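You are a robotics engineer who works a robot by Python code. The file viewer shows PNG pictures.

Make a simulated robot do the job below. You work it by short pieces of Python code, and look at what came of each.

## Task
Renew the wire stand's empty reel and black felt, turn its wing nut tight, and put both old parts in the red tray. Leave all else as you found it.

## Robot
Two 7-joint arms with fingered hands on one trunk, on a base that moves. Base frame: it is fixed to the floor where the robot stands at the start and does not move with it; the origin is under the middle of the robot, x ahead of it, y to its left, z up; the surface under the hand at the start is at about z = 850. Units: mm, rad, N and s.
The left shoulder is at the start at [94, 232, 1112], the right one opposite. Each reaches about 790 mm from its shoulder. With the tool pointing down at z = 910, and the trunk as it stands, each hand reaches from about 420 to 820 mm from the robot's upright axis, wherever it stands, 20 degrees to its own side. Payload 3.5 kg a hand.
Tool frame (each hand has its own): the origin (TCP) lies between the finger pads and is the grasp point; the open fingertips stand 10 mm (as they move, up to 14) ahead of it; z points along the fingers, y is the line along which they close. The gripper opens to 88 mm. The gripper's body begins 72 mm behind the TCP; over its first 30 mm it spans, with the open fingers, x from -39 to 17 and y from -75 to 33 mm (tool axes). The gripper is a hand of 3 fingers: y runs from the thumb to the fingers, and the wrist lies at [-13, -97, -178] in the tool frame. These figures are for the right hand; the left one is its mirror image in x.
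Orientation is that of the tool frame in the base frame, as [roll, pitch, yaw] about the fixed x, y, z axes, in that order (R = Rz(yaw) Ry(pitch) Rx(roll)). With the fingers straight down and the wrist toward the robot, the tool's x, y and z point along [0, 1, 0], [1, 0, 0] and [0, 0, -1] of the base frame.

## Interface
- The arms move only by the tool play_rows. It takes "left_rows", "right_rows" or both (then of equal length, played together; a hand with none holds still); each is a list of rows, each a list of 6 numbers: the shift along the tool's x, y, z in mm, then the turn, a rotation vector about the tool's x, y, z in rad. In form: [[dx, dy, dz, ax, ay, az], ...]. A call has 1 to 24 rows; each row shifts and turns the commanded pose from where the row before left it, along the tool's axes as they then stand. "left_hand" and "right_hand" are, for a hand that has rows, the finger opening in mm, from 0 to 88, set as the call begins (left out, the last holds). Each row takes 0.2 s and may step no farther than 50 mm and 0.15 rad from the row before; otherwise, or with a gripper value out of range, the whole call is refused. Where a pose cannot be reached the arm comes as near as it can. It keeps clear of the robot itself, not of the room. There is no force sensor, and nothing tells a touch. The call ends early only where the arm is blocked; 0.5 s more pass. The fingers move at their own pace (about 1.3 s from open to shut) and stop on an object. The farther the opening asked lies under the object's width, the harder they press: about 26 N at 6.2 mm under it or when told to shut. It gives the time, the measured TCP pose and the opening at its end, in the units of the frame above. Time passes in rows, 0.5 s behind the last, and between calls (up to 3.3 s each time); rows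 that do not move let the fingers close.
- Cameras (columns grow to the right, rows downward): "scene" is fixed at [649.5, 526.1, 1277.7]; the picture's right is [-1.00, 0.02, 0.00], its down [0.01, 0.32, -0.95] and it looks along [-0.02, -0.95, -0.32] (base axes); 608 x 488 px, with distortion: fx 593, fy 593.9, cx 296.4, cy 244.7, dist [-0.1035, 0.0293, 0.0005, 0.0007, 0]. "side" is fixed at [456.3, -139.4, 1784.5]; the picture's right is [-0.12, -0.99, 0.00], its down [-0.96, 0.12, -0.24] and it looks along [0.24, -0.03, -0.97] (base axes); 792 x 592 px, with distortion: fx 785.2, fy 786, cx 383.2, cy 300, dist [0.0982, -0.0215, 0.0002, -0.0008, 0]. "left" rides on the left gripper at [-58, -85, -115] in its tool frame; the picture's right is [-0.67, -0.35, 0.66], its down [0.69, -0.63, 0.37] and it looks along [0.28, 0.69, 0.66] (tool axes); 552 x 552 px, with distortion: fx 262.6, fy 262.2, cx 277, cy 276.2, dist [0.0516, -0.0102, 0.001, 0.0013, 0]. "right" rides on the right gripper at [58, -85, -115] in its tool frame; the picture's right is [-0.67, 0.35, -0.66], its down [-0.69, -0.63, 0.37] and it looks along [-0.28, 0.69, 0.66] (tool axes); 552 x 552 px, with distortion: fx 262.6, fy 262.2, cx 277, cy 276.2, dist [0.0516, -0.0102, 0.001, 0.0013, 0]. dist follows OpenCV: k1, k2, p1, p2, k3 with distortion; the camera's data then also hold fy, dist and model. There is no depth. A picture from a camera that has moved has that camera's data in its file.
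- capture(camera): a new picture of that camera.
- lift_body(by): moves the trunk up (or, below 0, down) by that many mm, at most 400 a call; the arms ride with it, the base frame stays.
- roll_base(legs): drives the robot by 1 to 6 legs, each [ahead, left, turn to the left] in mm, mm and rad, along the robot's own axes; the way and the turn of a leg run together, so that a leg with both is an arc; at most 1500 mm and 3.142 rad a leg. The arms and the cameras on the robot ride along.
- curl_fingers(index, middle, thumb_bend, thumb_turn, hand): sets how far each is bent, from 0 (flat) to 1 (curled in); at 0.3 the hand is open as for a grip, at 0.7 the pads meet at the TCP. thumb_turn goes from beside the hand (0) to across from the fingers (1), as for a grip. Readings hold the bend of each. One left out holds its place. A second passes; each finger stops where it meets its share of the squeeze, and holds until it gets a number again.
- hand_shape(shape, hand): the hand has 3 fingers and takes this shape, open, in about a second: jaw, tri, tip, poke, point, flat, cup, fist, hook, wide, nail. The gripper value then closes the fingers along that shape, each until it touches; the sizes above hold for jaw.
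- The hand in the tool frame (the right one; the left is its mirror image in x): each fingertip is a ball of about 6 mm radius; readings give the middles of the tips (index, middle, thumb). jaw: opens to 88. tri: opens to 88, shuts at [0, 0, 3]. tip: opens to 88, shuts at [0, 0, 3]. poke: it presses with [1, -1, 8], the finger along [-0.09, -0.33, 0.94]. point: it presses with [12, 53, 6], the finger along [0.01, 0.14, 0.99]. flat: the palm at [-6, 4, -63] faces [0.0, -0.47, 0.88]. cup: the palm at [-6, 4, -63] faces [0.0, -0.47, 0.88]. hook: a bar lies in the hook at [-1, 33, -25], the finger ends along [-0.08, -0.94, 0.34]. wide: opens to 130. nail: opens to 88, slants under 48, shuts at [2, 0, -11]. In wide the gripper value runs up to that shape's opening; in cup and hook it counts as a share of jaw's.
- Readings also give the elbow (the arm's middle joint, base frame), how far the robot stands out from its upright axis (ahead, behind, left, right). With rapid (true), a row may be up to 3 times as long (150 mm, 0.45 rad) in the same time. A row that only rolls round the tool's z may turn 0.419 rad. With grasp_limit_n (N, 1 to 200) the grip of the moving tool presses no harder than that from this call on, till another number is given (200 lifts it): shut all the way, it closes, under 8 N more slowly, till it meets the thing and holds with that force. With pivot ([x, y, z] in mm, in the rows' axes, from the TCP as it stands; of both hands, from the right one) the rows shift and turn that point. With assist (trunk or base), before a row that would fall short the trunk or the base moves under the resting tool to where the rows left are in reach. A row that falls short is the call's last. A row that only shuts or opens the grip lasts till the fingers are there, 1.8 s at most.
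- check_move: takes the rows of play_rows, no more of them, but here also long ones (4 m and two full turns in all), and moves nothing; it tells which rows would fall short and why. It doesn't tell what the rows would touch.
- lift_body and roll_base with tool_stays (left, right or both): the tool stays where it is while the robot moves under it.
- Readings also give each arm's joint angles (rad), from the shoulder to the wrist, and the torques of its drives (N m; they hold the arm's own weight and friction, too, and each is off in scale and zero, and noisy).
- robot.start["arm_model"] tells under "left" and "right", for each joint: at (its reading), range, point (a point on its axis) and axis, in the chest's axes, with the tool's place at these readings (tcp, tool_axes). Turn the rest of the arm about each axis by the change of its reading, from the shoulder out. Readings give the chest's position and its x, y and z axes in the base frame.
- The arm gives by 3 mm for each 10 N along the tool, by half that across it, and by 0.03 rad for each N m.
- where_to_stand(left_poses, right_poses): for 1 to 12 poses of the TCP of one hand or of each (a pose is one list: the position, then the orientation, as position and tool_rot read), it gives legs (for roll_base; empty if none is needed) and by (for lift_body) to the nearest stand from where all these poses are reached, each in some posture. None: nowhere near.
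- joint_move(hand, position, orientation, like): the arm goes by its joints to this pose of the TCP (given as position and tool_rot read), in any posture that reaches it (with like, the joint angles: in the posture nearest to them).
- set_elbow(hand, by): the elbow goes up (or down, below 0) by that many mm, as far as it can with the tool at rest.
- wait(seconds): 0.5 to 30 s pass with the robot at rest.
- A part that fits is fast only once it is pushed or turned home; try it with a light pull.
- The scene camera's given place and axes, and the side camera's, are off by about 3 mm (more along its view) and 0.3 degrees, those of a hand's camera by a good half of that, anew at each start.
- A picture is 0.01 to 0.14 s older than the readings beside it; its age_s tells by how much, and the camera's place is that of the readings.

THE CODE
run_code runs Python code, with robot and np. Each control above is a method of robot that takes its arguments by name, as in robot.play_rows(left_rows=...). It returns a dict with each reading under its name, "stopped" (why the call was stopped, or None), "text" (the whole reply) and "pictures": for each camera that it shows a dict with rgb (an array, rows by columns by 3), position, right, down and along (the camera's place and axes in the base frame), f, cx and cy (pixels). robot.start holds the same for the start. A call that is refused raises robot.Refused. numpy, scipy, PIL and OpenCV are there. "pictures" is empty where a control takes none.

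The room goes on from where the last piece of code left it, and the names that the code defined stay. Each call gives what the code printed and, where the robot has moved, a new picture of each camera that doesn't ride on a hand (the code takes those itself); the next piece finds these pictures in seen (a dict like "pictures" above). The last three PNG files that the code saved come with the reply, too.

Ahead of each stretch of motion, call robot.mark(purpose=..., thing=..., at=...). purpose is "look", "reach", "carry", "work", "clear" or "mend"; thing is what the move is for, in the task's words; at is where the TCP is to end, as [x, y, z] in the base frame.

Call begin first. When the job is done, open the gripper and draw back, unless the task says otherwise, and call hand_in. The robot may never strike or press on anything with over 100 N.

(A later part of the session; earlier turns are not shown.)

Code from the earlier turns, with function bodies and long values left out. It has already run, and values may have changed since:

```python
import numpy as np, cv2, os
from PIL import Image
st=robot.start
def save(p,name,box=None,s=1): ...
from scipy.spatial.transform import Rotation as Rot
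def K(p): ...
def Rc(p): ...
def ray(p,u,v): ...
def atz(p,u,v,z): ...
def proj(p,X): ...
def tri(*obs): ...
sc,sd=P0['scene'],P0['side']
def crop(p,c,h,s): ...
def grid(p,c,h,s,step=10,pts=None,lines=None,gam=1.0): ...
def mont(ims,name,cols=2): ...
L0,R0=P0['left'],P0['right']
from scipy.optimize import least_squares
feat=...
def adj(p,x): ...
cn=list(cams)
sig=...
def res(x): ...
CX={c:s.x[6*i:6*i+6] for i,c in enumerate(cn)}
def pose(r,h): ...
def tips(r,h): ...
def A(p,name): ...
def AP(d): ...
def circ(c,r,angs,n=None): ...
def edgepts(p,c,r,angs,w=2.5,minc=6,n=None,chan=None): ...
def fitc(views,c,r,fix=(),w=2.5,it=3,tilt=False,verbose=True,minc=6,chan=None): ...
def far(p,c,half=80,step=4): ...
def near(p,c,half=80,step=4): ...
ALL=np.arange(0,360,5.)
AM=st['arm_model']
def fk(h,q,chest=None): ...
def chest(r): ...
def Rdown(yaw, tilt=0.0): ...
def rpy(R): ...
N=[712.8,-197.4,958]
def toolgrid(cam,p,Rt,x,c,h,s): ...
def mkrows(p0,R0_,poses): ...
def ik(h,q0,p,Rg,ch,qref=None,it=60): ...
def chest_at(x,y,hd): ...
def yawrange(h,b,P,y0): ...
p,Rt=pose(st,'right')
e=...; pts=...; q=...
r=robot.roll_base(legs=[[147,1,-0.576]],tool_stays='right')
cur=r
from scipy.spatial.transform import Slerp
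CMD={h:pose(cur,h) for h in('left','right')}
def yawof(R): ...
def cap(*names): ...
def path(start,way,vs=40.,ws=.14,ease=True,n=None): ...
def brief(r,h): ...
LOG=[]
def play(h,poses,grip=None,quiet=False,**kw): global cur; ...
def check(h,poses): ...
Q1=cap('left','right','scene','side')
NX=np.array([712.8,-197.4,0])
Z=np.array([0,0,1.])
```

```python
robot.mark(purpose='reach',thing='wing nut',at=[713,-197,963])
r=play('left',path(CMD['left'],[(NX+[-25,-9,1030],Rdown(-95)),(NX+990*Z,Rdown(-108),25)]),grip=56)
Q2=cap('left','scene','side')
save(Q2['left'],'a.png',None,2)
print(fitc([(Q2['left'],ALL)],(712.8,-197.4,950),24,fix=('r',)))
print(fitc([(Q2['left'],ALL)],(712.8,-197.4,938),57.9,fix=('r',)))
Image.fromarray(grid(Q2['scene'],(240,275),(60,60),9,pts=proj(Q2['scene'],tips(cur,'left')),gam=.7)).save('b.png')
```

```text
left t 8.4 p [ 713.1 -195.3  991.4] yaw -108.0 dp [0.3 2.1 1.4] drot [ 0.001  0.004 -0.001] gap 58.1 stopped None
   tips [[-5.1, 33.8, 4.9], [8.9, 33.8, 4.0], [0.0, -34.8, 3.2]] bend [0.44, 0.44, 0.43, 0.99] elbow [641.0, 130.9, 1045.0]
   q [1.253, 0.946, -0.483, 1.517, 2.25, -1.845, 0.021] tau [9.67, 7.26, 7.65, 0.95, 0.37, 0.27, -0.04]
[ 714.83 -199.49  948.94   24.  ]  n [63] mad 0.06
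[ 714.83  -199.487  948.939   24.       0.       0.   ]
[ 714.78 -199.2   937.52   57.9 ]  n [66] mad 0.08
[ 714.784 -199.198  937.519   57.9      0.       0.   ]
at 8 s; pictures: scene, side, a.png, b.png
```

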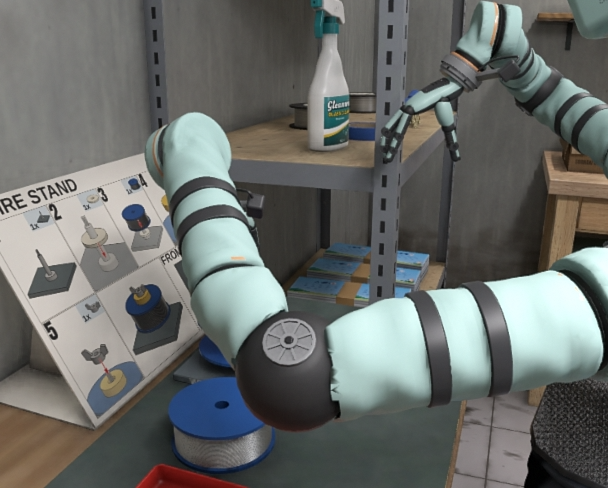

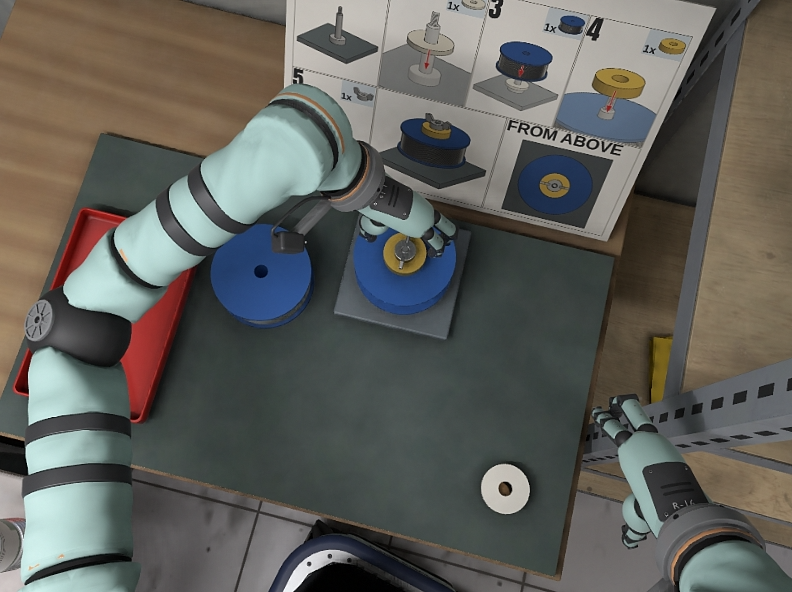

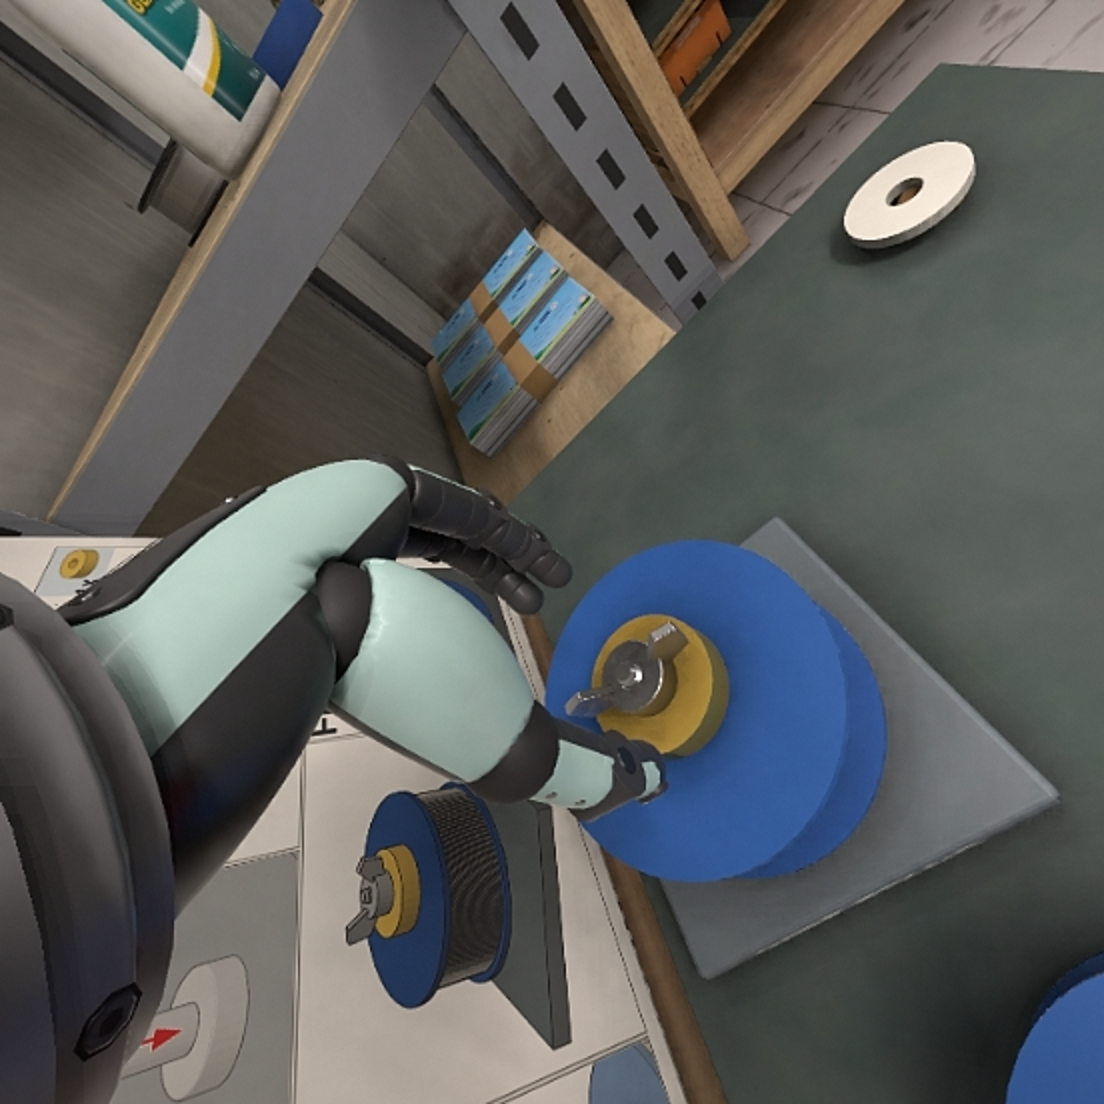

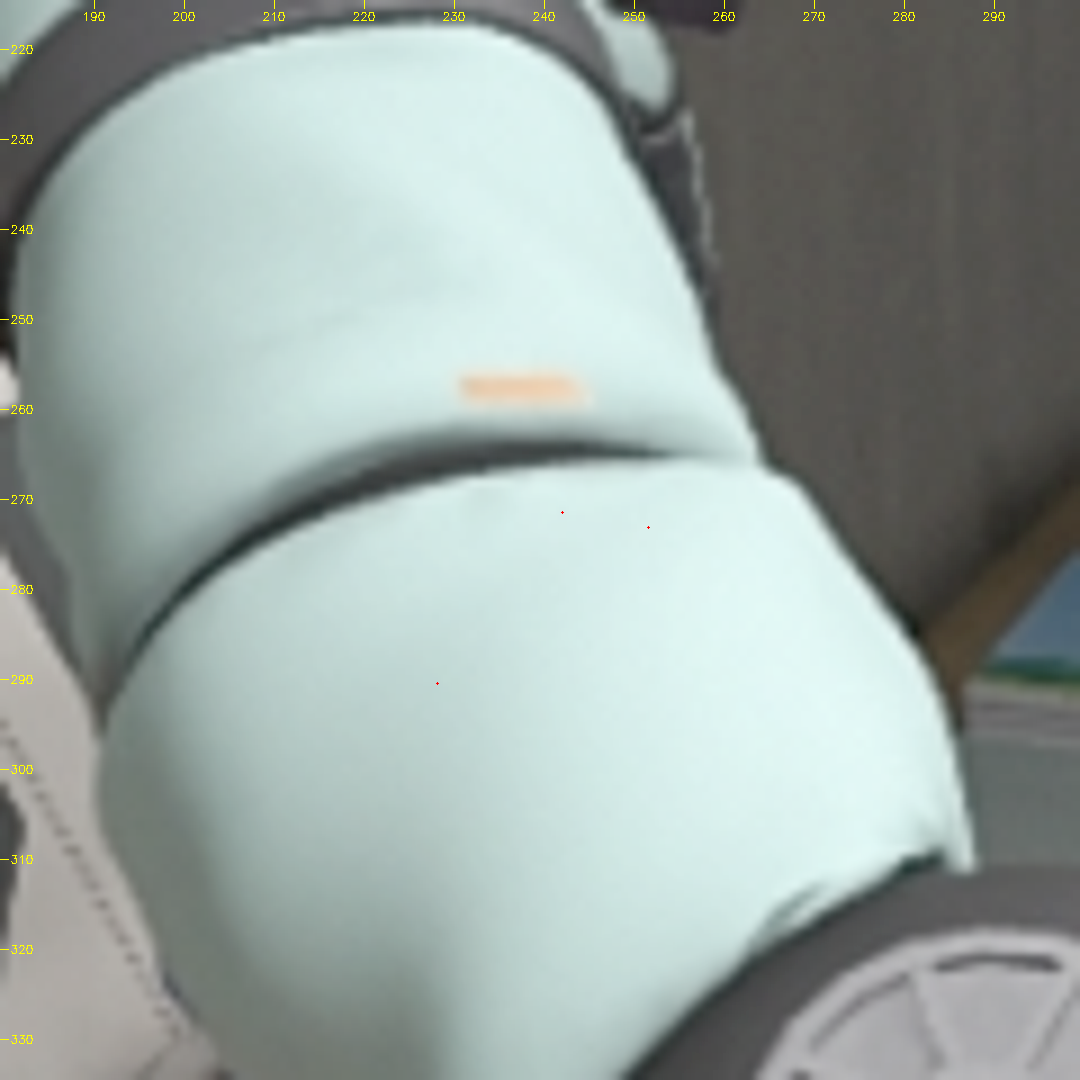

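```python
def unadj(q,name):
    x=CX[{'scene':'sc','side':'sd','left':'L','right':'R'}[name]]
    p=dict(q); R=Rot.from_rotvec(x[3:6]).as_matrix().T@Rc(q)
    p['right'],p['down'],p['along']=R; p['position']=q['position']-R.T@x[:3]; return p
RAW={'sc':sc,'sd':sd,'L':L0,'R':R0,'L1':unadj(Q1['left'],'left'),'R1':unadj(Q1['right'],'right'),'L2':unadj(Q2['left'],'left')}
KIND={'sc':'sc','sd':'sd','L':'L','R':'R','L1':'L','R1':'R','L2':'L'}
new={'L1':{'reelhole':(259.7,478.7),'baseNR':(383.3,370.2),'baseNL':(321,441.8),'postBR':(370.3,229.8),'postTR':(227.8,113.2),'postBL':(237.3,400),'matFR':(383.8,227.8),'matFL':(174.2,495.2)},
     'L2':{'felthole':(452.3,95.3),'baseNR':(388.8,258.6),'baseNL':(528.8,398.3),'baseFL':(352.7,489),'matNR':(470.2,31.7)}}
ims=[]
for c in new:
    for k,(u,v) in new[c].items():
        g=grid(RAW[c],(u,v),(10,10),12,step=5,pts=[(u,v)],gam=.7); cv2.putText(g,k,(100,230),0,.5,(0,255,0),1); ims.append(g)
mont(ims,'a.png',4)
p,Rt=pose(cur,'left')
def sphere_outline(cam,c,rad=6,n=36):
    d=np.array(c)-cam['position'];d/=np.linalg.norm(d);a=np.cross(d,[.3,.2,1]);a/=np.linalg.norm(a);b=np.cross(d,a)
    t=np.linspace(0,2*np.pi,n,endpoint=False); return proj(cam,np.array(c)+rad*(np.outer(np.cos(t),a)+np.outer(np.sin(t),b)))
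pts=np.vstack([sphere_outline(Q2['left'],t) for t in tips(cur,'left')])
mont([grid(Q2['left'],(268,290),(25,25),12,pts=pts,gam=.6),grid(Q2['left'],(320,385),(25,25),12,pts=pts,gam=.6),grid(Q2['left'],(315,337),(37,37),8,gam=.8)],'b.png')
```

```text
at 8 s; pictures: a.png, b.png
```

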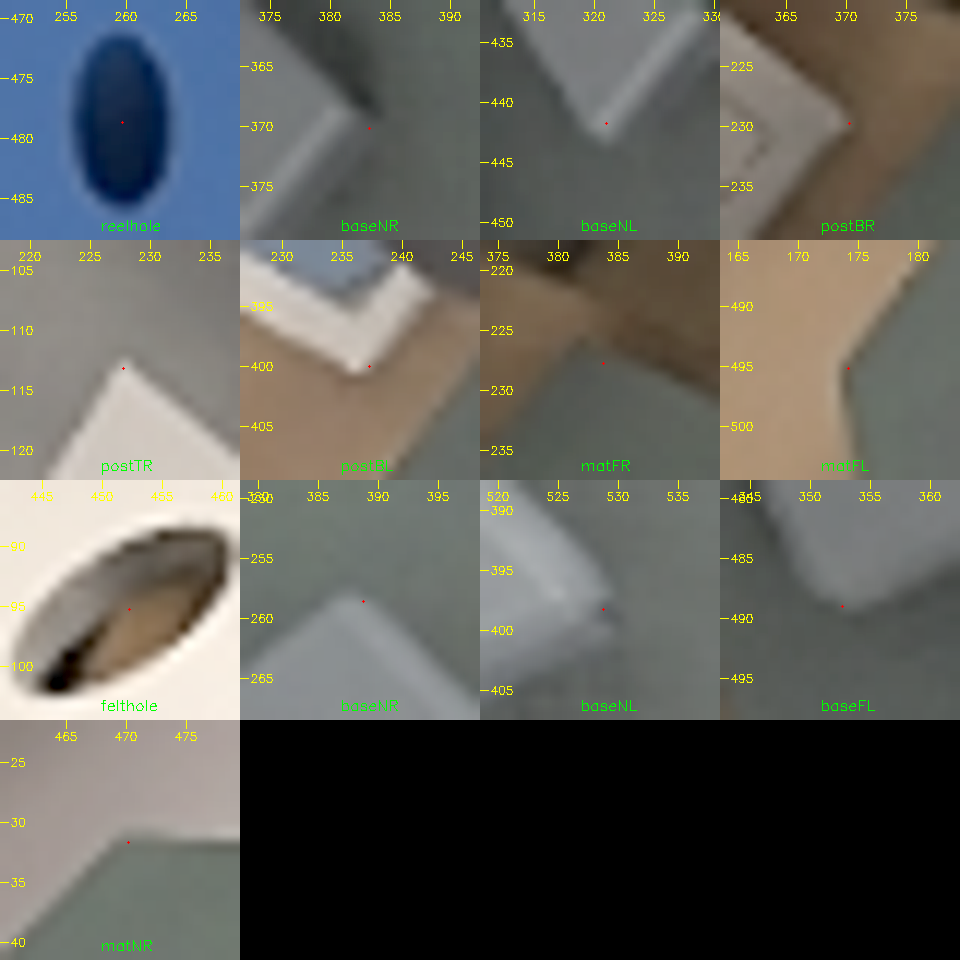

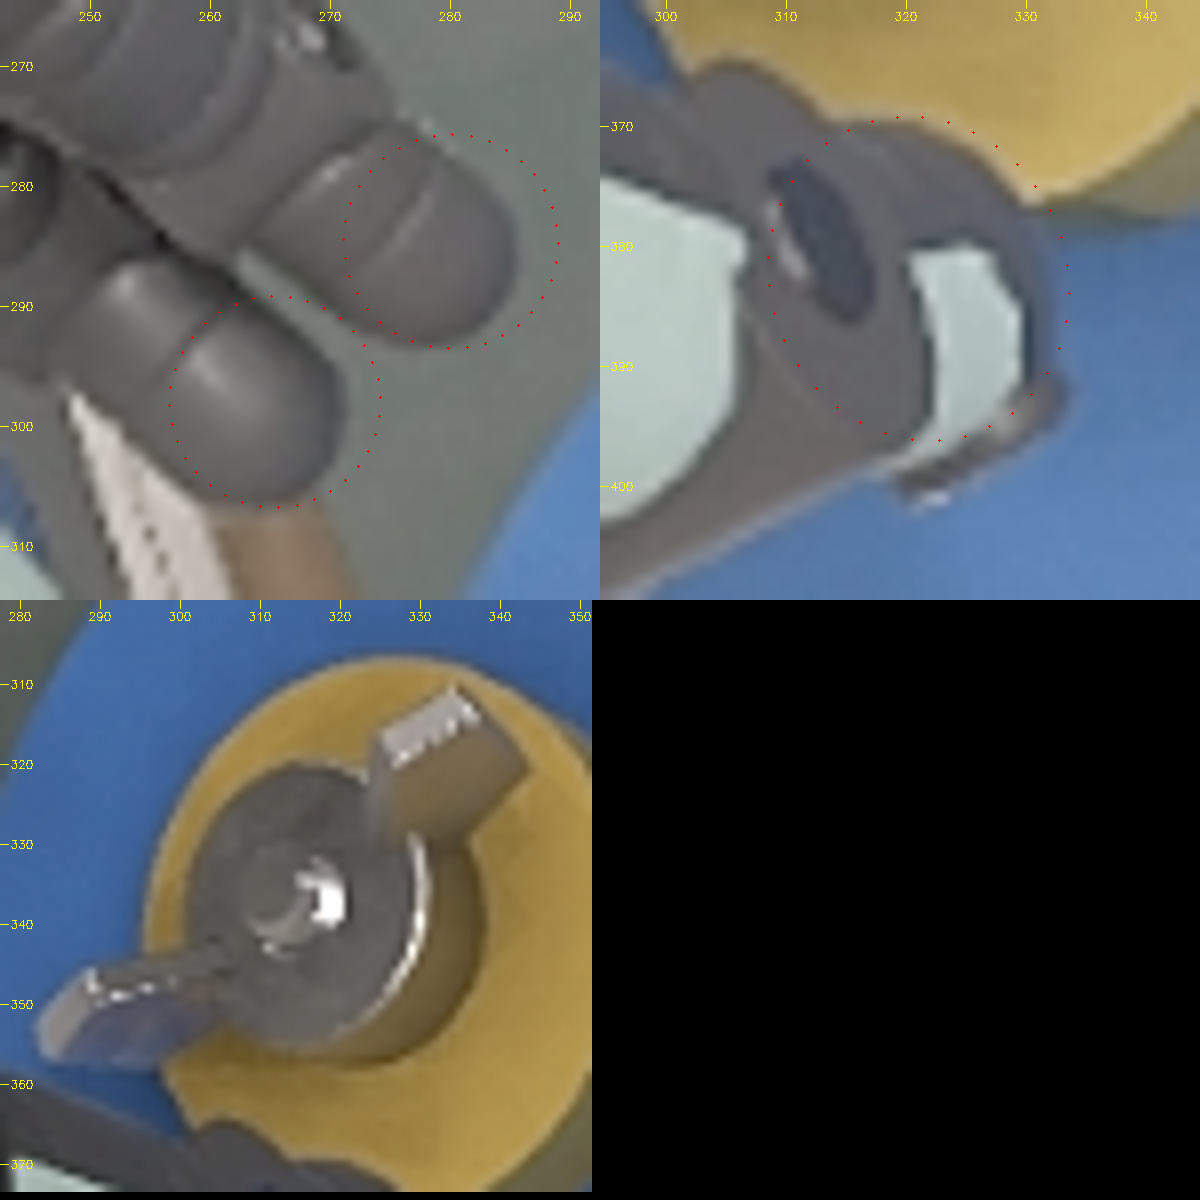

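```python
rr=robot.capture(camera='left'); print(rr['text'])
for k,uv in {'reelhole':(259.6,478.5),'postBR':(370.3,229.8),'postTR':(227.6,112.2),'postBL':(236.3,401),'matFR':(382,225.6),'matFL':(173.3,495.5)}.items(): feat[k].append(('L1',*uv))
feat['matNR'].append(('L2',469.5,30.8))
def fastproj(p,X):
    c=(np.atleast_2d(X)-p['position'])@Rc(p).T; x=c[:,0]/c[:,2];y=c[:,1]/c[:,2];k1,k2,p1,p2,k3=p['dist'];r2=x*x+y*y;f=1+k1*r2+k2*r2*r2+k3*r2**3
    return np.c_[p['f']*(x*f+2*p1*x*y+p2*(r2+2*x*x))+p['cx'],p['fy']*(y*f+p1*(r2+2*y*y)+2*p2*x*y)+p['cy']]
proj=lambda p,X: fastproj(p,np.array(X,float))
GEO={'nr':[723.24,-31.81,908.39,57.88],'nrh':[723.28,-31.9,908.32,7.72],'nf':[447.7,-278.2,875.64,27.2],'nfh':[447.65,-278.13,875.53,7.49],'sp':[712.77,-197.4,949.96,24.],'or':[712.77,-197.42,938.01,57.86]}
VIS={'sc':['nr','nrh','nf','nfh','sp','or'],'sd':['nr','nrh','nf','nfh','sp','or'],'L':['nr','nrh','sp','or'],'R':['nr','nrh','nf','nfh','sp','or'],'L1':['nr','nrh','sp','or'],'R1':['nf','nfh'],'L2':['nf','nfh','sp','or']}
EDG={}
def addedges(c,g,angs=ALL):
    q=adj(RAW[c],CX[KIND[c]])
    x=fitc([(q,angs)],GEO[g][:3],GEO[g][3],fix=('r','z'),w=3.5,verbose=False)
    e=edgepts(q,x[:3],x[3],angs,1.5)
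    uv=proj(q,circ(x[:3],x[3],e[:,0])); ok=np.linalg.norm(uv-e[:,1:],axis=1)<1.0
    EDG[c,g]=e[ok][:,1:]
for c in VIS:
    for g in VIS[c]: addedges(c,g)
def undist(p,uv):
    n=cv2.undistortPointsIter(np.array(uv,float).reshape(-1,1,2),K(p),np.array(p['dist'],float),None,None,(3,50,1e-10))[:,0]; return np.c_[n,np.ones(len(n))]
def circres(q,n,g):
    d=n@Rc(q); X=q['position']+d*((g[2]-q['position'][2])/d[:,2])[:,None]
    a=np.degrees(np.arctan2(X[:,1]-g[1],X[:,0]-g[0])); uv=proj(q,circ(g,g[3],a)); t=proj(q,circ(g,g[3],a+.5))-uv; t/=np.linalg.norm(t,axis=1)[:,None]
    dd=proj(q,X)-uv; return dd[:,0]*t[:,1]-dd[:,1]*t[:,0]
def bundle(sp=.4,sr=.0012):
    global CX,PX
    hp=[c for c in RAW if KIND[c] in 'LR']; gn=list(GEO); fn=[n for n in feat if not n.startswith('base')]
    UN={k:undist(RAW[k[0]],v) for k,v in EDG.items()}
    X0=[tri(*[(adj(RAW[c],CX[KIND[c]]),u,v) for c,u,v in feat[n]])[0] for n in fn]
    o1=24;o2=o1+6*len(hp);o3=o2+4*len(gn)
    def camsof(x):
        cs={}
        for c in RAW:
            i=cn.index(KIND[c]); q=adj(RAW[c],x[6*i:6*i+6])
            if c in hp: j=o1+6*hp.index(c); q=adj(q,x[j:j+6])
            cs[c]=q
        return cs
    def f(x):
        cs=camsof(x); r=[x[6*i:6*i+6]/np.array(sig[c]) for i,c in enumerate(cn)]
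        r.append(x[o1:o2]/np.tile([sp]*3+[sr]*3,len(hp)))
        for (c,g),n in UN.items():
            j=o2+4*gn.index(g); e=circres(cs[c],n,x[j:j+4]); e=np.sign(e)*np.sqrt(.16*np.log1p(e*e/.16)); r.append(e/.6)
        for j,n in enumerate(fn):
            for c,u,v in feat[n]: r.append((proj(cs[c],x[o3+3*j:o3+3*j+3])[0]-[u,v])/.5)
        return np.concatenate(r)
    s=least_squares(f,np.r_[np.concatenate([CX[c] for c in cn]),np.zeros(6*len(hp)),np.ravel([GEO[g] for g in gn]),np.ravel(X0)],x_scale='jac',max_nfev=25)
    x=s.x; print(x[:24].reshape(4,6)*[1,1,1,1e3,1e3,1e3]); 
    for i,c in enumerate(hp): print(c,x[o1+6*i:o1+6*i+6]*[1,1,1,1e3,1e3,1e3])
    cov=np.linalg.inv(s.jac.T@s.jac)
    for i,g in enumerate(gn): GEO[g]=list(x[o2+4*i:o2+4*i+4]); print(g,np.round(GEO[g],2),np.round(np.sqrt(np.diag(cov))[o2+4*i:o2+4*i+4],2))
    CX={c:x[6*i:6*i+6] for i,c in enumerate(cn)}; print('cost',s.cost,len(s.fun))
bundle()
q=A(rr['pictures']['left'],'left')
fitc([(q,ALL)],GEO['sp'][:3],GEO['sp'][3],fix=('r',)); fitc([(q,ALL)],GEO['or'][:3],GEO['or'][3],fix=('r',))
pts=np.vstack([sphere_outline(q,t) for t in tips(rr,'left')])
mont([grid(q,(268,290),(25,25),12,pts=pts,gam=.6),grid(q,(320,385),(25,25),12,pts=pts,gam=.6)],'b.png')
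```

```text
taken
[[-2.732  0.904  1.616 -0.157  4.532  0.707]
 [ 1.326  0.164 -2.427 -1.704 -2.999  1.329]
 [ 0.209 -1.317  0.767  0.592 -1.894  0.98 ]
 [ 0.127  1.169 -1.398  2.95   0.965 -0.942]]
L [ 0.039  0.085  0.081  0.533 -0.058  0.035]
R [ 0.012  0.04  -0.218  0.314  0.422 -0.332]
L1 [-0.015 -0.048  0.258 -0.396 -0.602 -0.487]
R1 [ 0.002  0.09   0.163  0.158 -0.267  0.181]
L2 [-0.001 -0.184 -0.309 -0.043  0.357  0.608]
nr [723.76 -33.38 907.27  58.02] [0.59 0.6  1.14 0.12]
nrh [723.73 -33.43 907.28   7.77] [0.59 0.6  1.14 0.05]
nf [ 447.26 -280.16  875.85   27.22] [0.49 0.49 1.22 0.07]
nfh [ 447.19 -280.08  875.78    7.54] [0.49 0.49 1.22 0.05]
sp [ 713.25 -199.31  949.11   24.04] [0.53 0.47 1.1  0.06]
or [ 713.23 -199.36  937.15   58.01] [0.53 0.47 1.12 0.12]
cost 106.157010385836 2279
[ 713.46 -199.77  948.28   24.04]  n [63] mad 0.05
[ 713.42 -199.5   936.78   58.01]  n [66] mad 0.07
Traceback (most recent call last):
  File "code14", line 56, in <module>
    pts=np.vstack([sphere_outline(q,t) for t in tips(rr,'left')])
                                                ~~~~^^^^^^^^^^^
  File "code5", line 41, in tips
    p,R=pose(r,h); return p+np.array(r[h+'_fingertips'])@R.T
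        ~~~~^^^^^
  File "code5", line 39, in pose
    def pose(r,h): return np.array(r[h+'_position'],float),Rot.from_euler('xyz',r[h+'_tool_rot']).as_matrix()
                                   ~^^^^^^^^^^^^^^^
KeyError: 'left_position'
at 8 s; pictures: none, as the robot has not moved
```

```python
def sync(h,r=None):
    CMD[h]=pose(r or cur,h)
def hold(h,n=1): return [CMD[h]]*n
NX=np.array([713.4,-199.6,0])
def atnut(z,yaw,c=.5,ax=None):
    Rr=Rdown(yaw); return ((NX if ax is None else ax)+z*Z-Rr@np.array([c,0,0]),Rr)
sync('left')
r=play('left',path(CMD['left'],[atnut(959.8,-108)],vs=12))
Q=cap('left','side')
fitc([(Q['left'],ALL)],GEO['sp'][:3],GEO['sp'][3],fix=('r',)); fitc([(Q['left'],ALL)],GEO['or'][:3],GEO['or'][3],fix=('r',))
pts=np.vstack([sphere_outline(Q['left'],t) for t in tips(cur,'left')])
Image.fromarray(grid(Q['left'],(300,335),(80,80),7,pts=pts,gam=.7)).save('a.png')
```

```text
left t 9.5 p [ 712.6 -199.   961.7] yaw -108.0 dp [-0.3  0.4  1.9] drot [ 0.001 -0.001 -0.001] gap 58.1 stopped None
   tips [[-5.1, 33.8, 4.9], [8.9, 33.8, 4.0], [0.0, -34.8, 3.2]] bend [0.44, 0.44, 0.43, 0.99] elbow [635.7, 125.3, 1020.3]
   q [1.182, 0.897, -0.459, 1.525, 2.166, -1.82, -0.016] tau [9.68, 7.5, 7.79, 1.44, 0.36, 0.32, -0.04]
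[ 713.31 -201.21  948.4    24.04]  n [65] mad 0.1
[ 713.25 -201.01  936.58   58.01]  n [59] mad 0.13
at 10 s; pictures: scene, side, a.png
```

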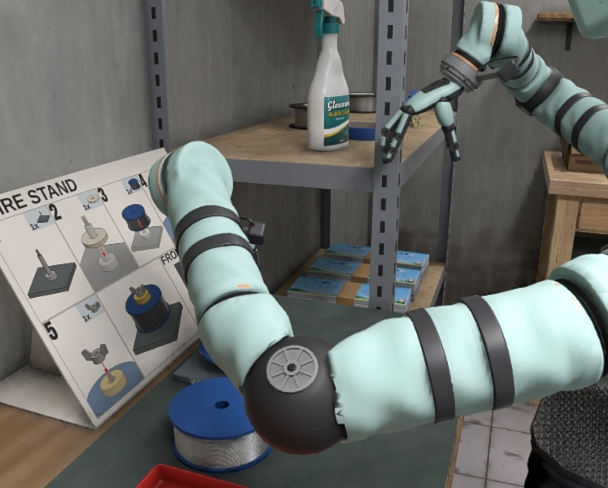

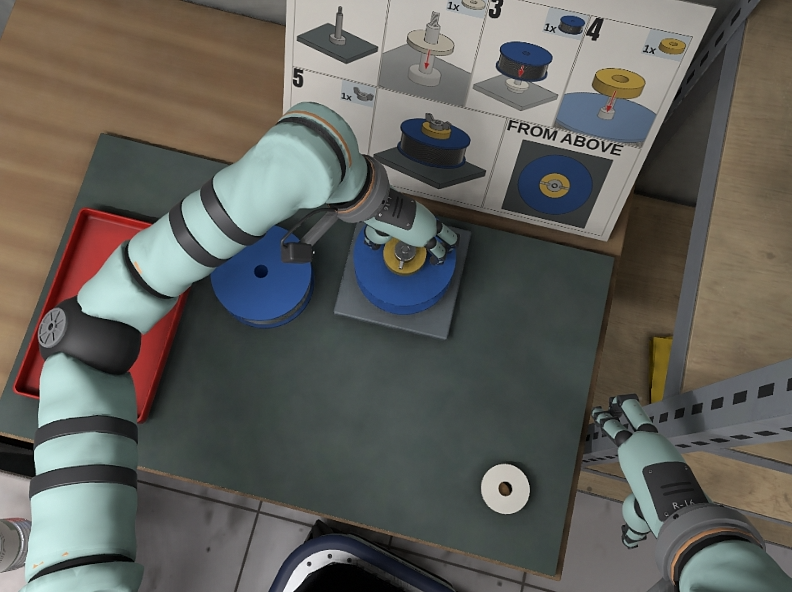

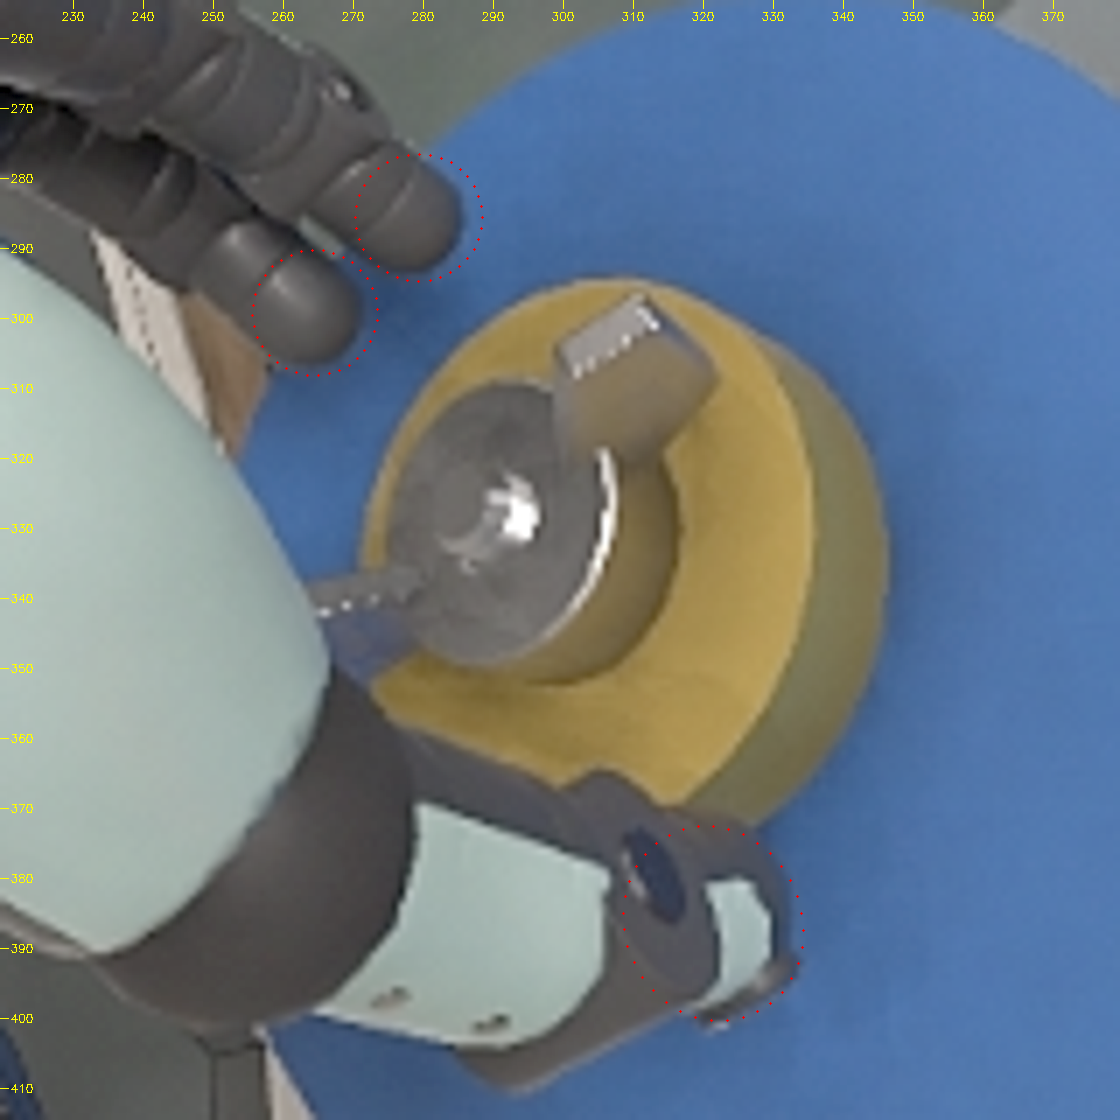

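```python
def rel(h,d,dyaw=0):
    p,Rr=CMD[h]; return (p+np.array(d,float),Rot.from_euler('z',dyaw,degrees=True).as_matrix()@Rr)
sync('left')
t=rel('left',[0.2,-1.7,-2.2])
r=play('left',[t]*4,grip=14)
def lookstand(name='a.png',c=(300,335),hw=80,s=7,show=True):
    q=cap('left')['left']; p,Rt=pose(cur,'left')
    a=fitc([(q,ALL)],GEO['sp'][:3],GEO['sp'][3],fix=('r',),w=4); b=fitc([(q,ALL)],GEO['or'][:3],GEO['or'][3],fix=('r',),w=4)
    print('axis in tool',Rt.T@(a[:3]-p),Rt.T@(b[:3]+12*Z-p))
    pts=np.vstack([sphere_outline(q,t) for t in tips(cur,'left')])
    if show: Image.fromarray(grid(q,c,(hw,hw),s,pts=pts,gam=.7)).save(name)
    return q,a,b
q,a,b=lookstand()
```

```text
left t 10.8 p [ 712.9 -200.8  959.4] yaw -108.0 dp [ 0.1 -0.1 -0.1] drot [-0.002 -0.002 -0.   ] gap 25.2 stopped None
   tips [[-5.4, 20.4, 5.1], [8.9, 18.1, 3.8], [0.0, -23.7, 3.2]] bend [0.57, 0.57, 0.55, 1.0] elbow [635.5, 123.6, 1023.8]
   q [1.18, 0.892, -0.457, 1.522, 2.159, -1.813, -0.021] tau [8.21, 6.95, 6.53, 1.0, 0.36, -0.34, -0.04]
[ 712.   -200.15  948.21   24.04]  n [48] mad 0.12
[ 711.89 -199.8   936.68   58.01]  n [57] mad 0.1
axis in tool [-1.091 -0.331 11.186] [-1.304 -0.629 10.72 ]
at 11 s; pictures: scene, side, a.png
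```

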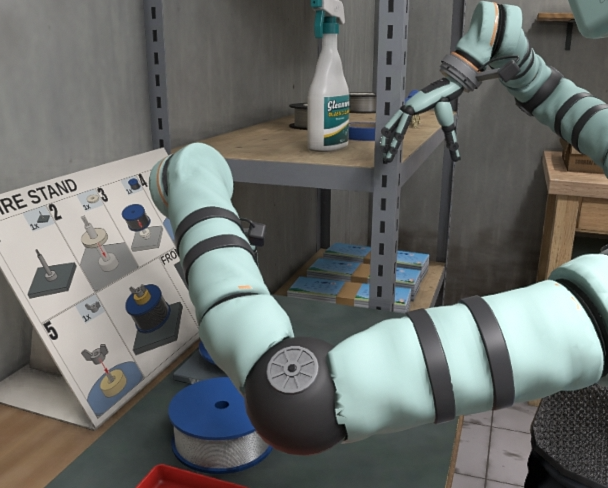

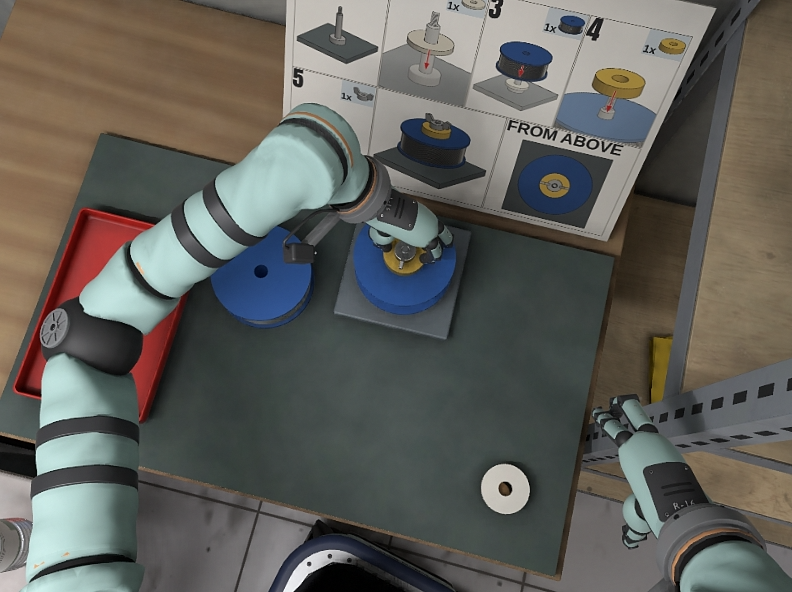

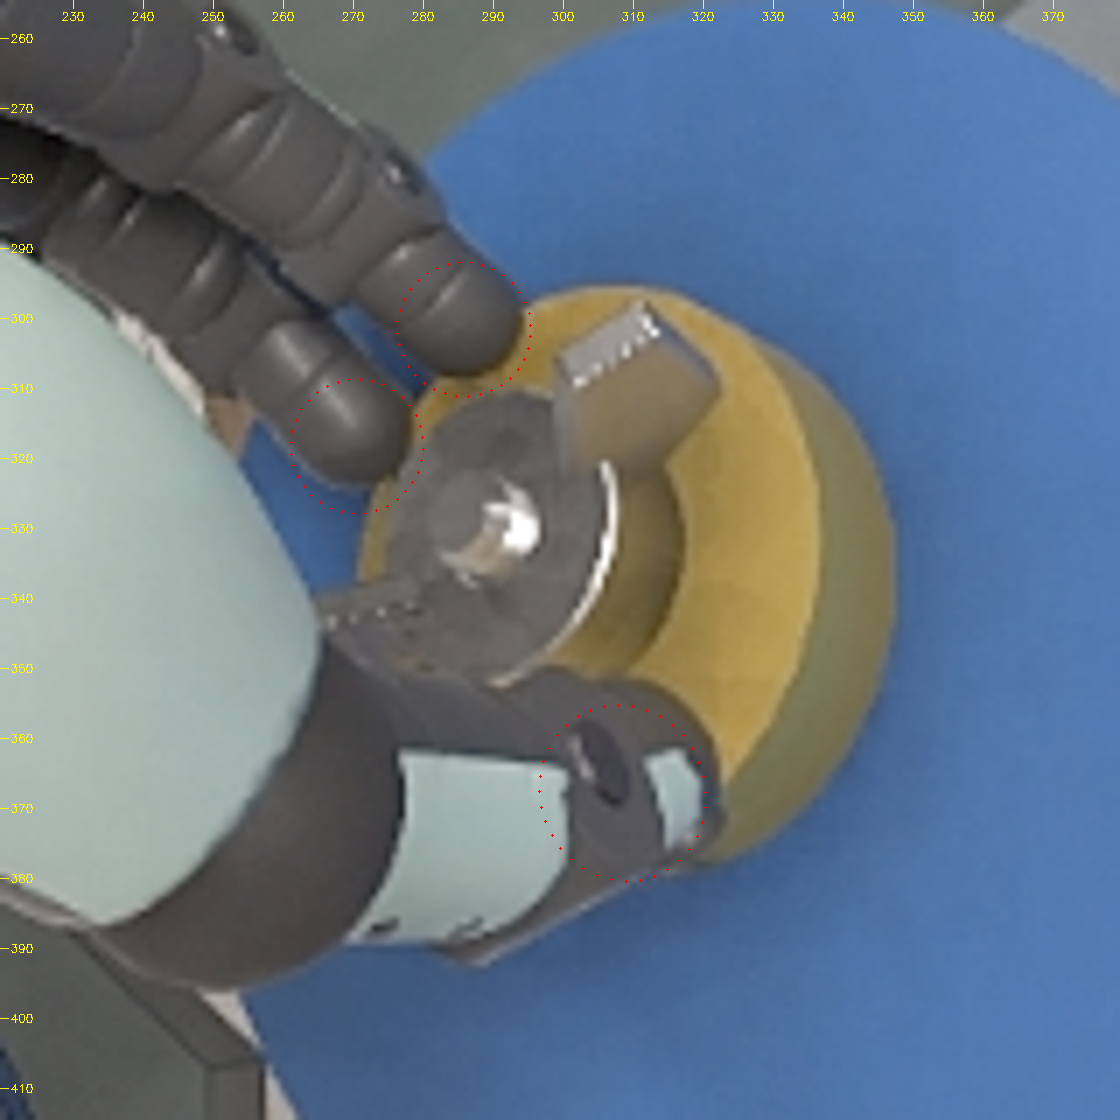

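```python
cur=robot.wait(seconds=.5); brief(cur,'left')
q,a,b=lookstand()
Image.fromarray(grid(cap('side')['side'],(405,248),(55,45),9,gam=.7)).save('b.png')
```

```text
left t 11.3 p [ 712.9 -201.1  959.4] yaw -107.9 dp [ 0.1 -0.4 -0.1] drot [-0.003 -0.001  0.002] gap 21.9 stopped None
   tips [[-6.7, 18.9, 4.4], [8.9, 18.1, 3.8], [0.0, -23.7, 3.2]] bend [0.57, 0.58, 0.55, 1.0] elbow [635.5, 123.6, 1023.8]
   q [1.18, 0.892, -0.457, 1.525, 2.157, -1.812, -0.019] tau [8.57, 7.19, 6.39, 1.48, 0.58, -0.2, 0.0]
[ 711.74 -199.54  948.74   24.04]  n [51] mad 0.09
[ 711.66 -199.63  936.65   58.01]  n [56] mad 0.12
axis in tool [-1.614 -1.133 10.656] [-1.668 -1.025 10.746]
at 11 s; pictures: scene, side, a.png, b.png
```

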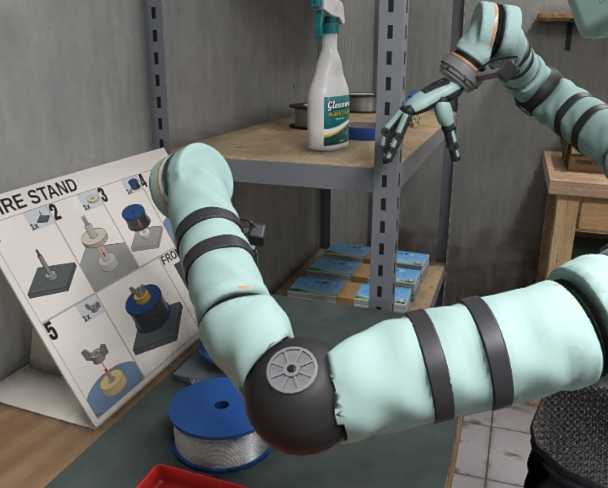

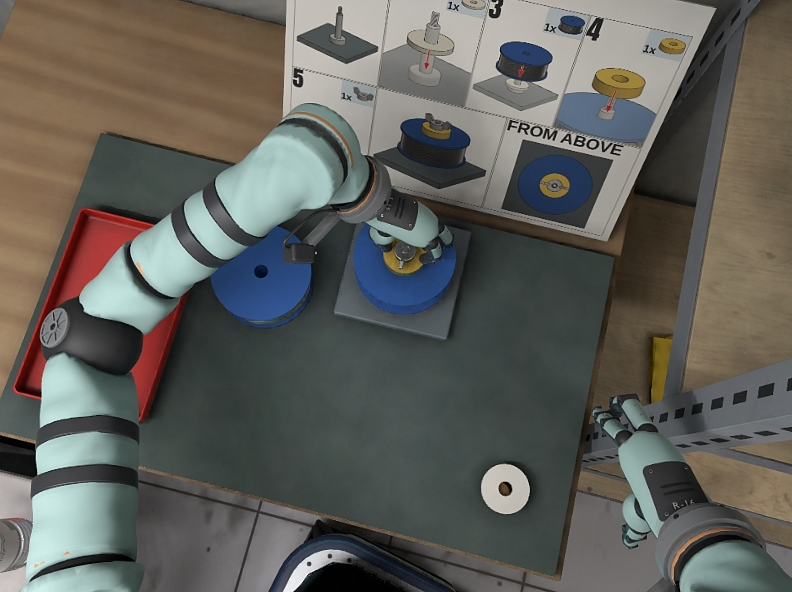

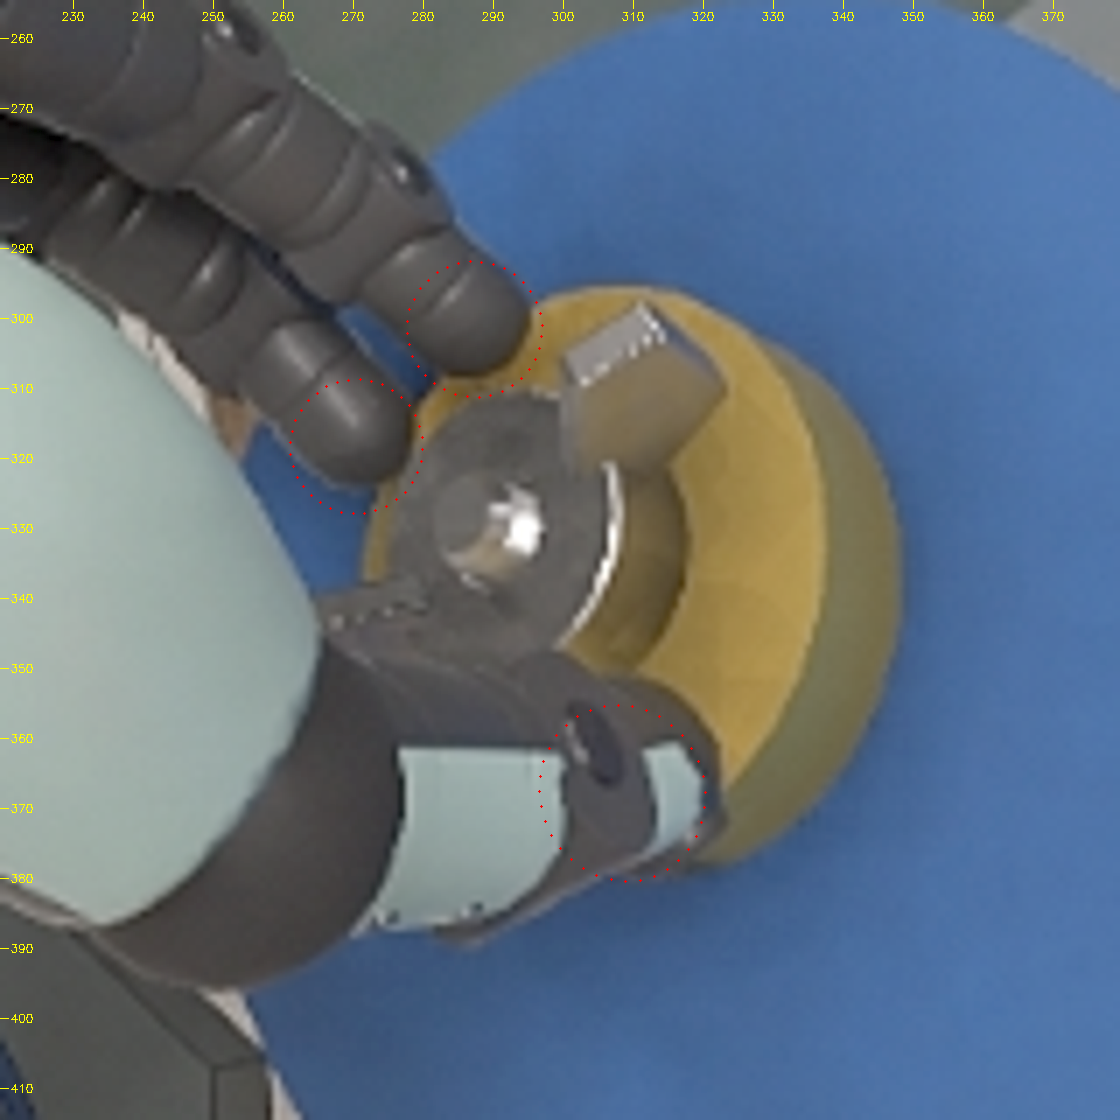

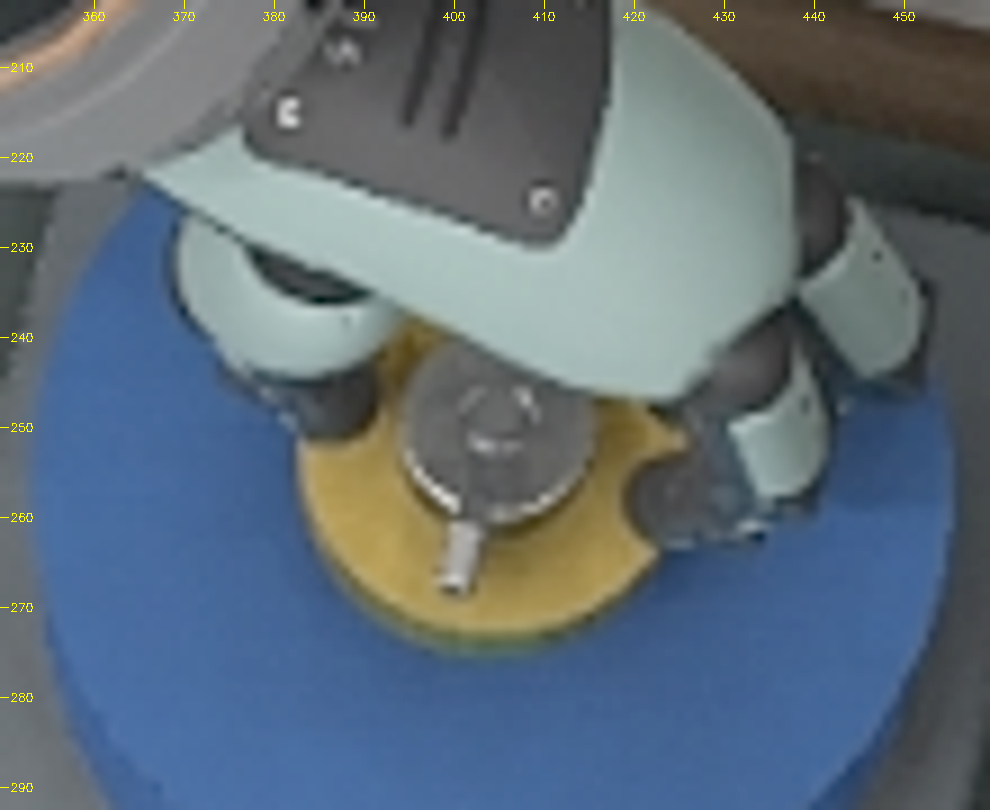

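```python
robot.mark(purpose='mend',thing='wing nut',at=[712,-200,962])
t=rel('left',[-0.8,0.6,3.0])
r=play('left',[CMD['left'],t],grip=38)
r=play('left',[t],grip=14)
q,a,b=lookstand()
Image.fromarray(grid(cap('side')['side'],(405,248),(55,45),9,gam=.7)).save('b.png')
```

```text
left t 12.7 p [ 712.2 -200.2  961.7] yaw -108.0 dp [ 0.2 -0.1 -0.8] drot [-0.001 -0.002  0.   ] gap 38.4 stopped None
   tips [[-4.9, 24.7, 2.9], [9.2, 24.8, 2.8], [0.8, -26.1, 1.4]] bend [0.52, 0.53, 0.52, 1.0] elbow [637.8, 125.3, 1026.9]
   q [1.183, 0.899, -0.461, 1.531, 2.166, -1.819, -0.01] tau [9.44, 7.54, 7.69, 0.69, 0.44, 0.23, 0.0]
left t 14.0 p [ 711.8 -199.2  961.8] yaw -108.0 dp [-0.2  0.9 -0.7] drot [-0.001 -0.002  0.   ] gap 17.4 stopped None
   tips [[-5.9, 11.5, 1.6], [8.5, 13.0, 2.1], [-1.0, -13.9, 2.8]] bend [0.66, 0.66, 0.6, 1.0] elbow [637.1, 126.8, 1023.6]
   q [1.182, 0.899, -0.461, 1.531, 2.166, -1.819, -0.01] tau [10.59, 5.38, 7.95, 1.58, 0.73, 0.73, -0.06]
[ 713.44 -200.42  947.53   24.04]  n [60] mad 0.1
[ 713.43 -200.35  935.5    58.01]  n [59] mad 0.12
axis in tool [ 1.898  0.674 14.273] [ 1.859  0.615 14.302]
at 14 s; pictures: scene, side, a.png, b.png
```

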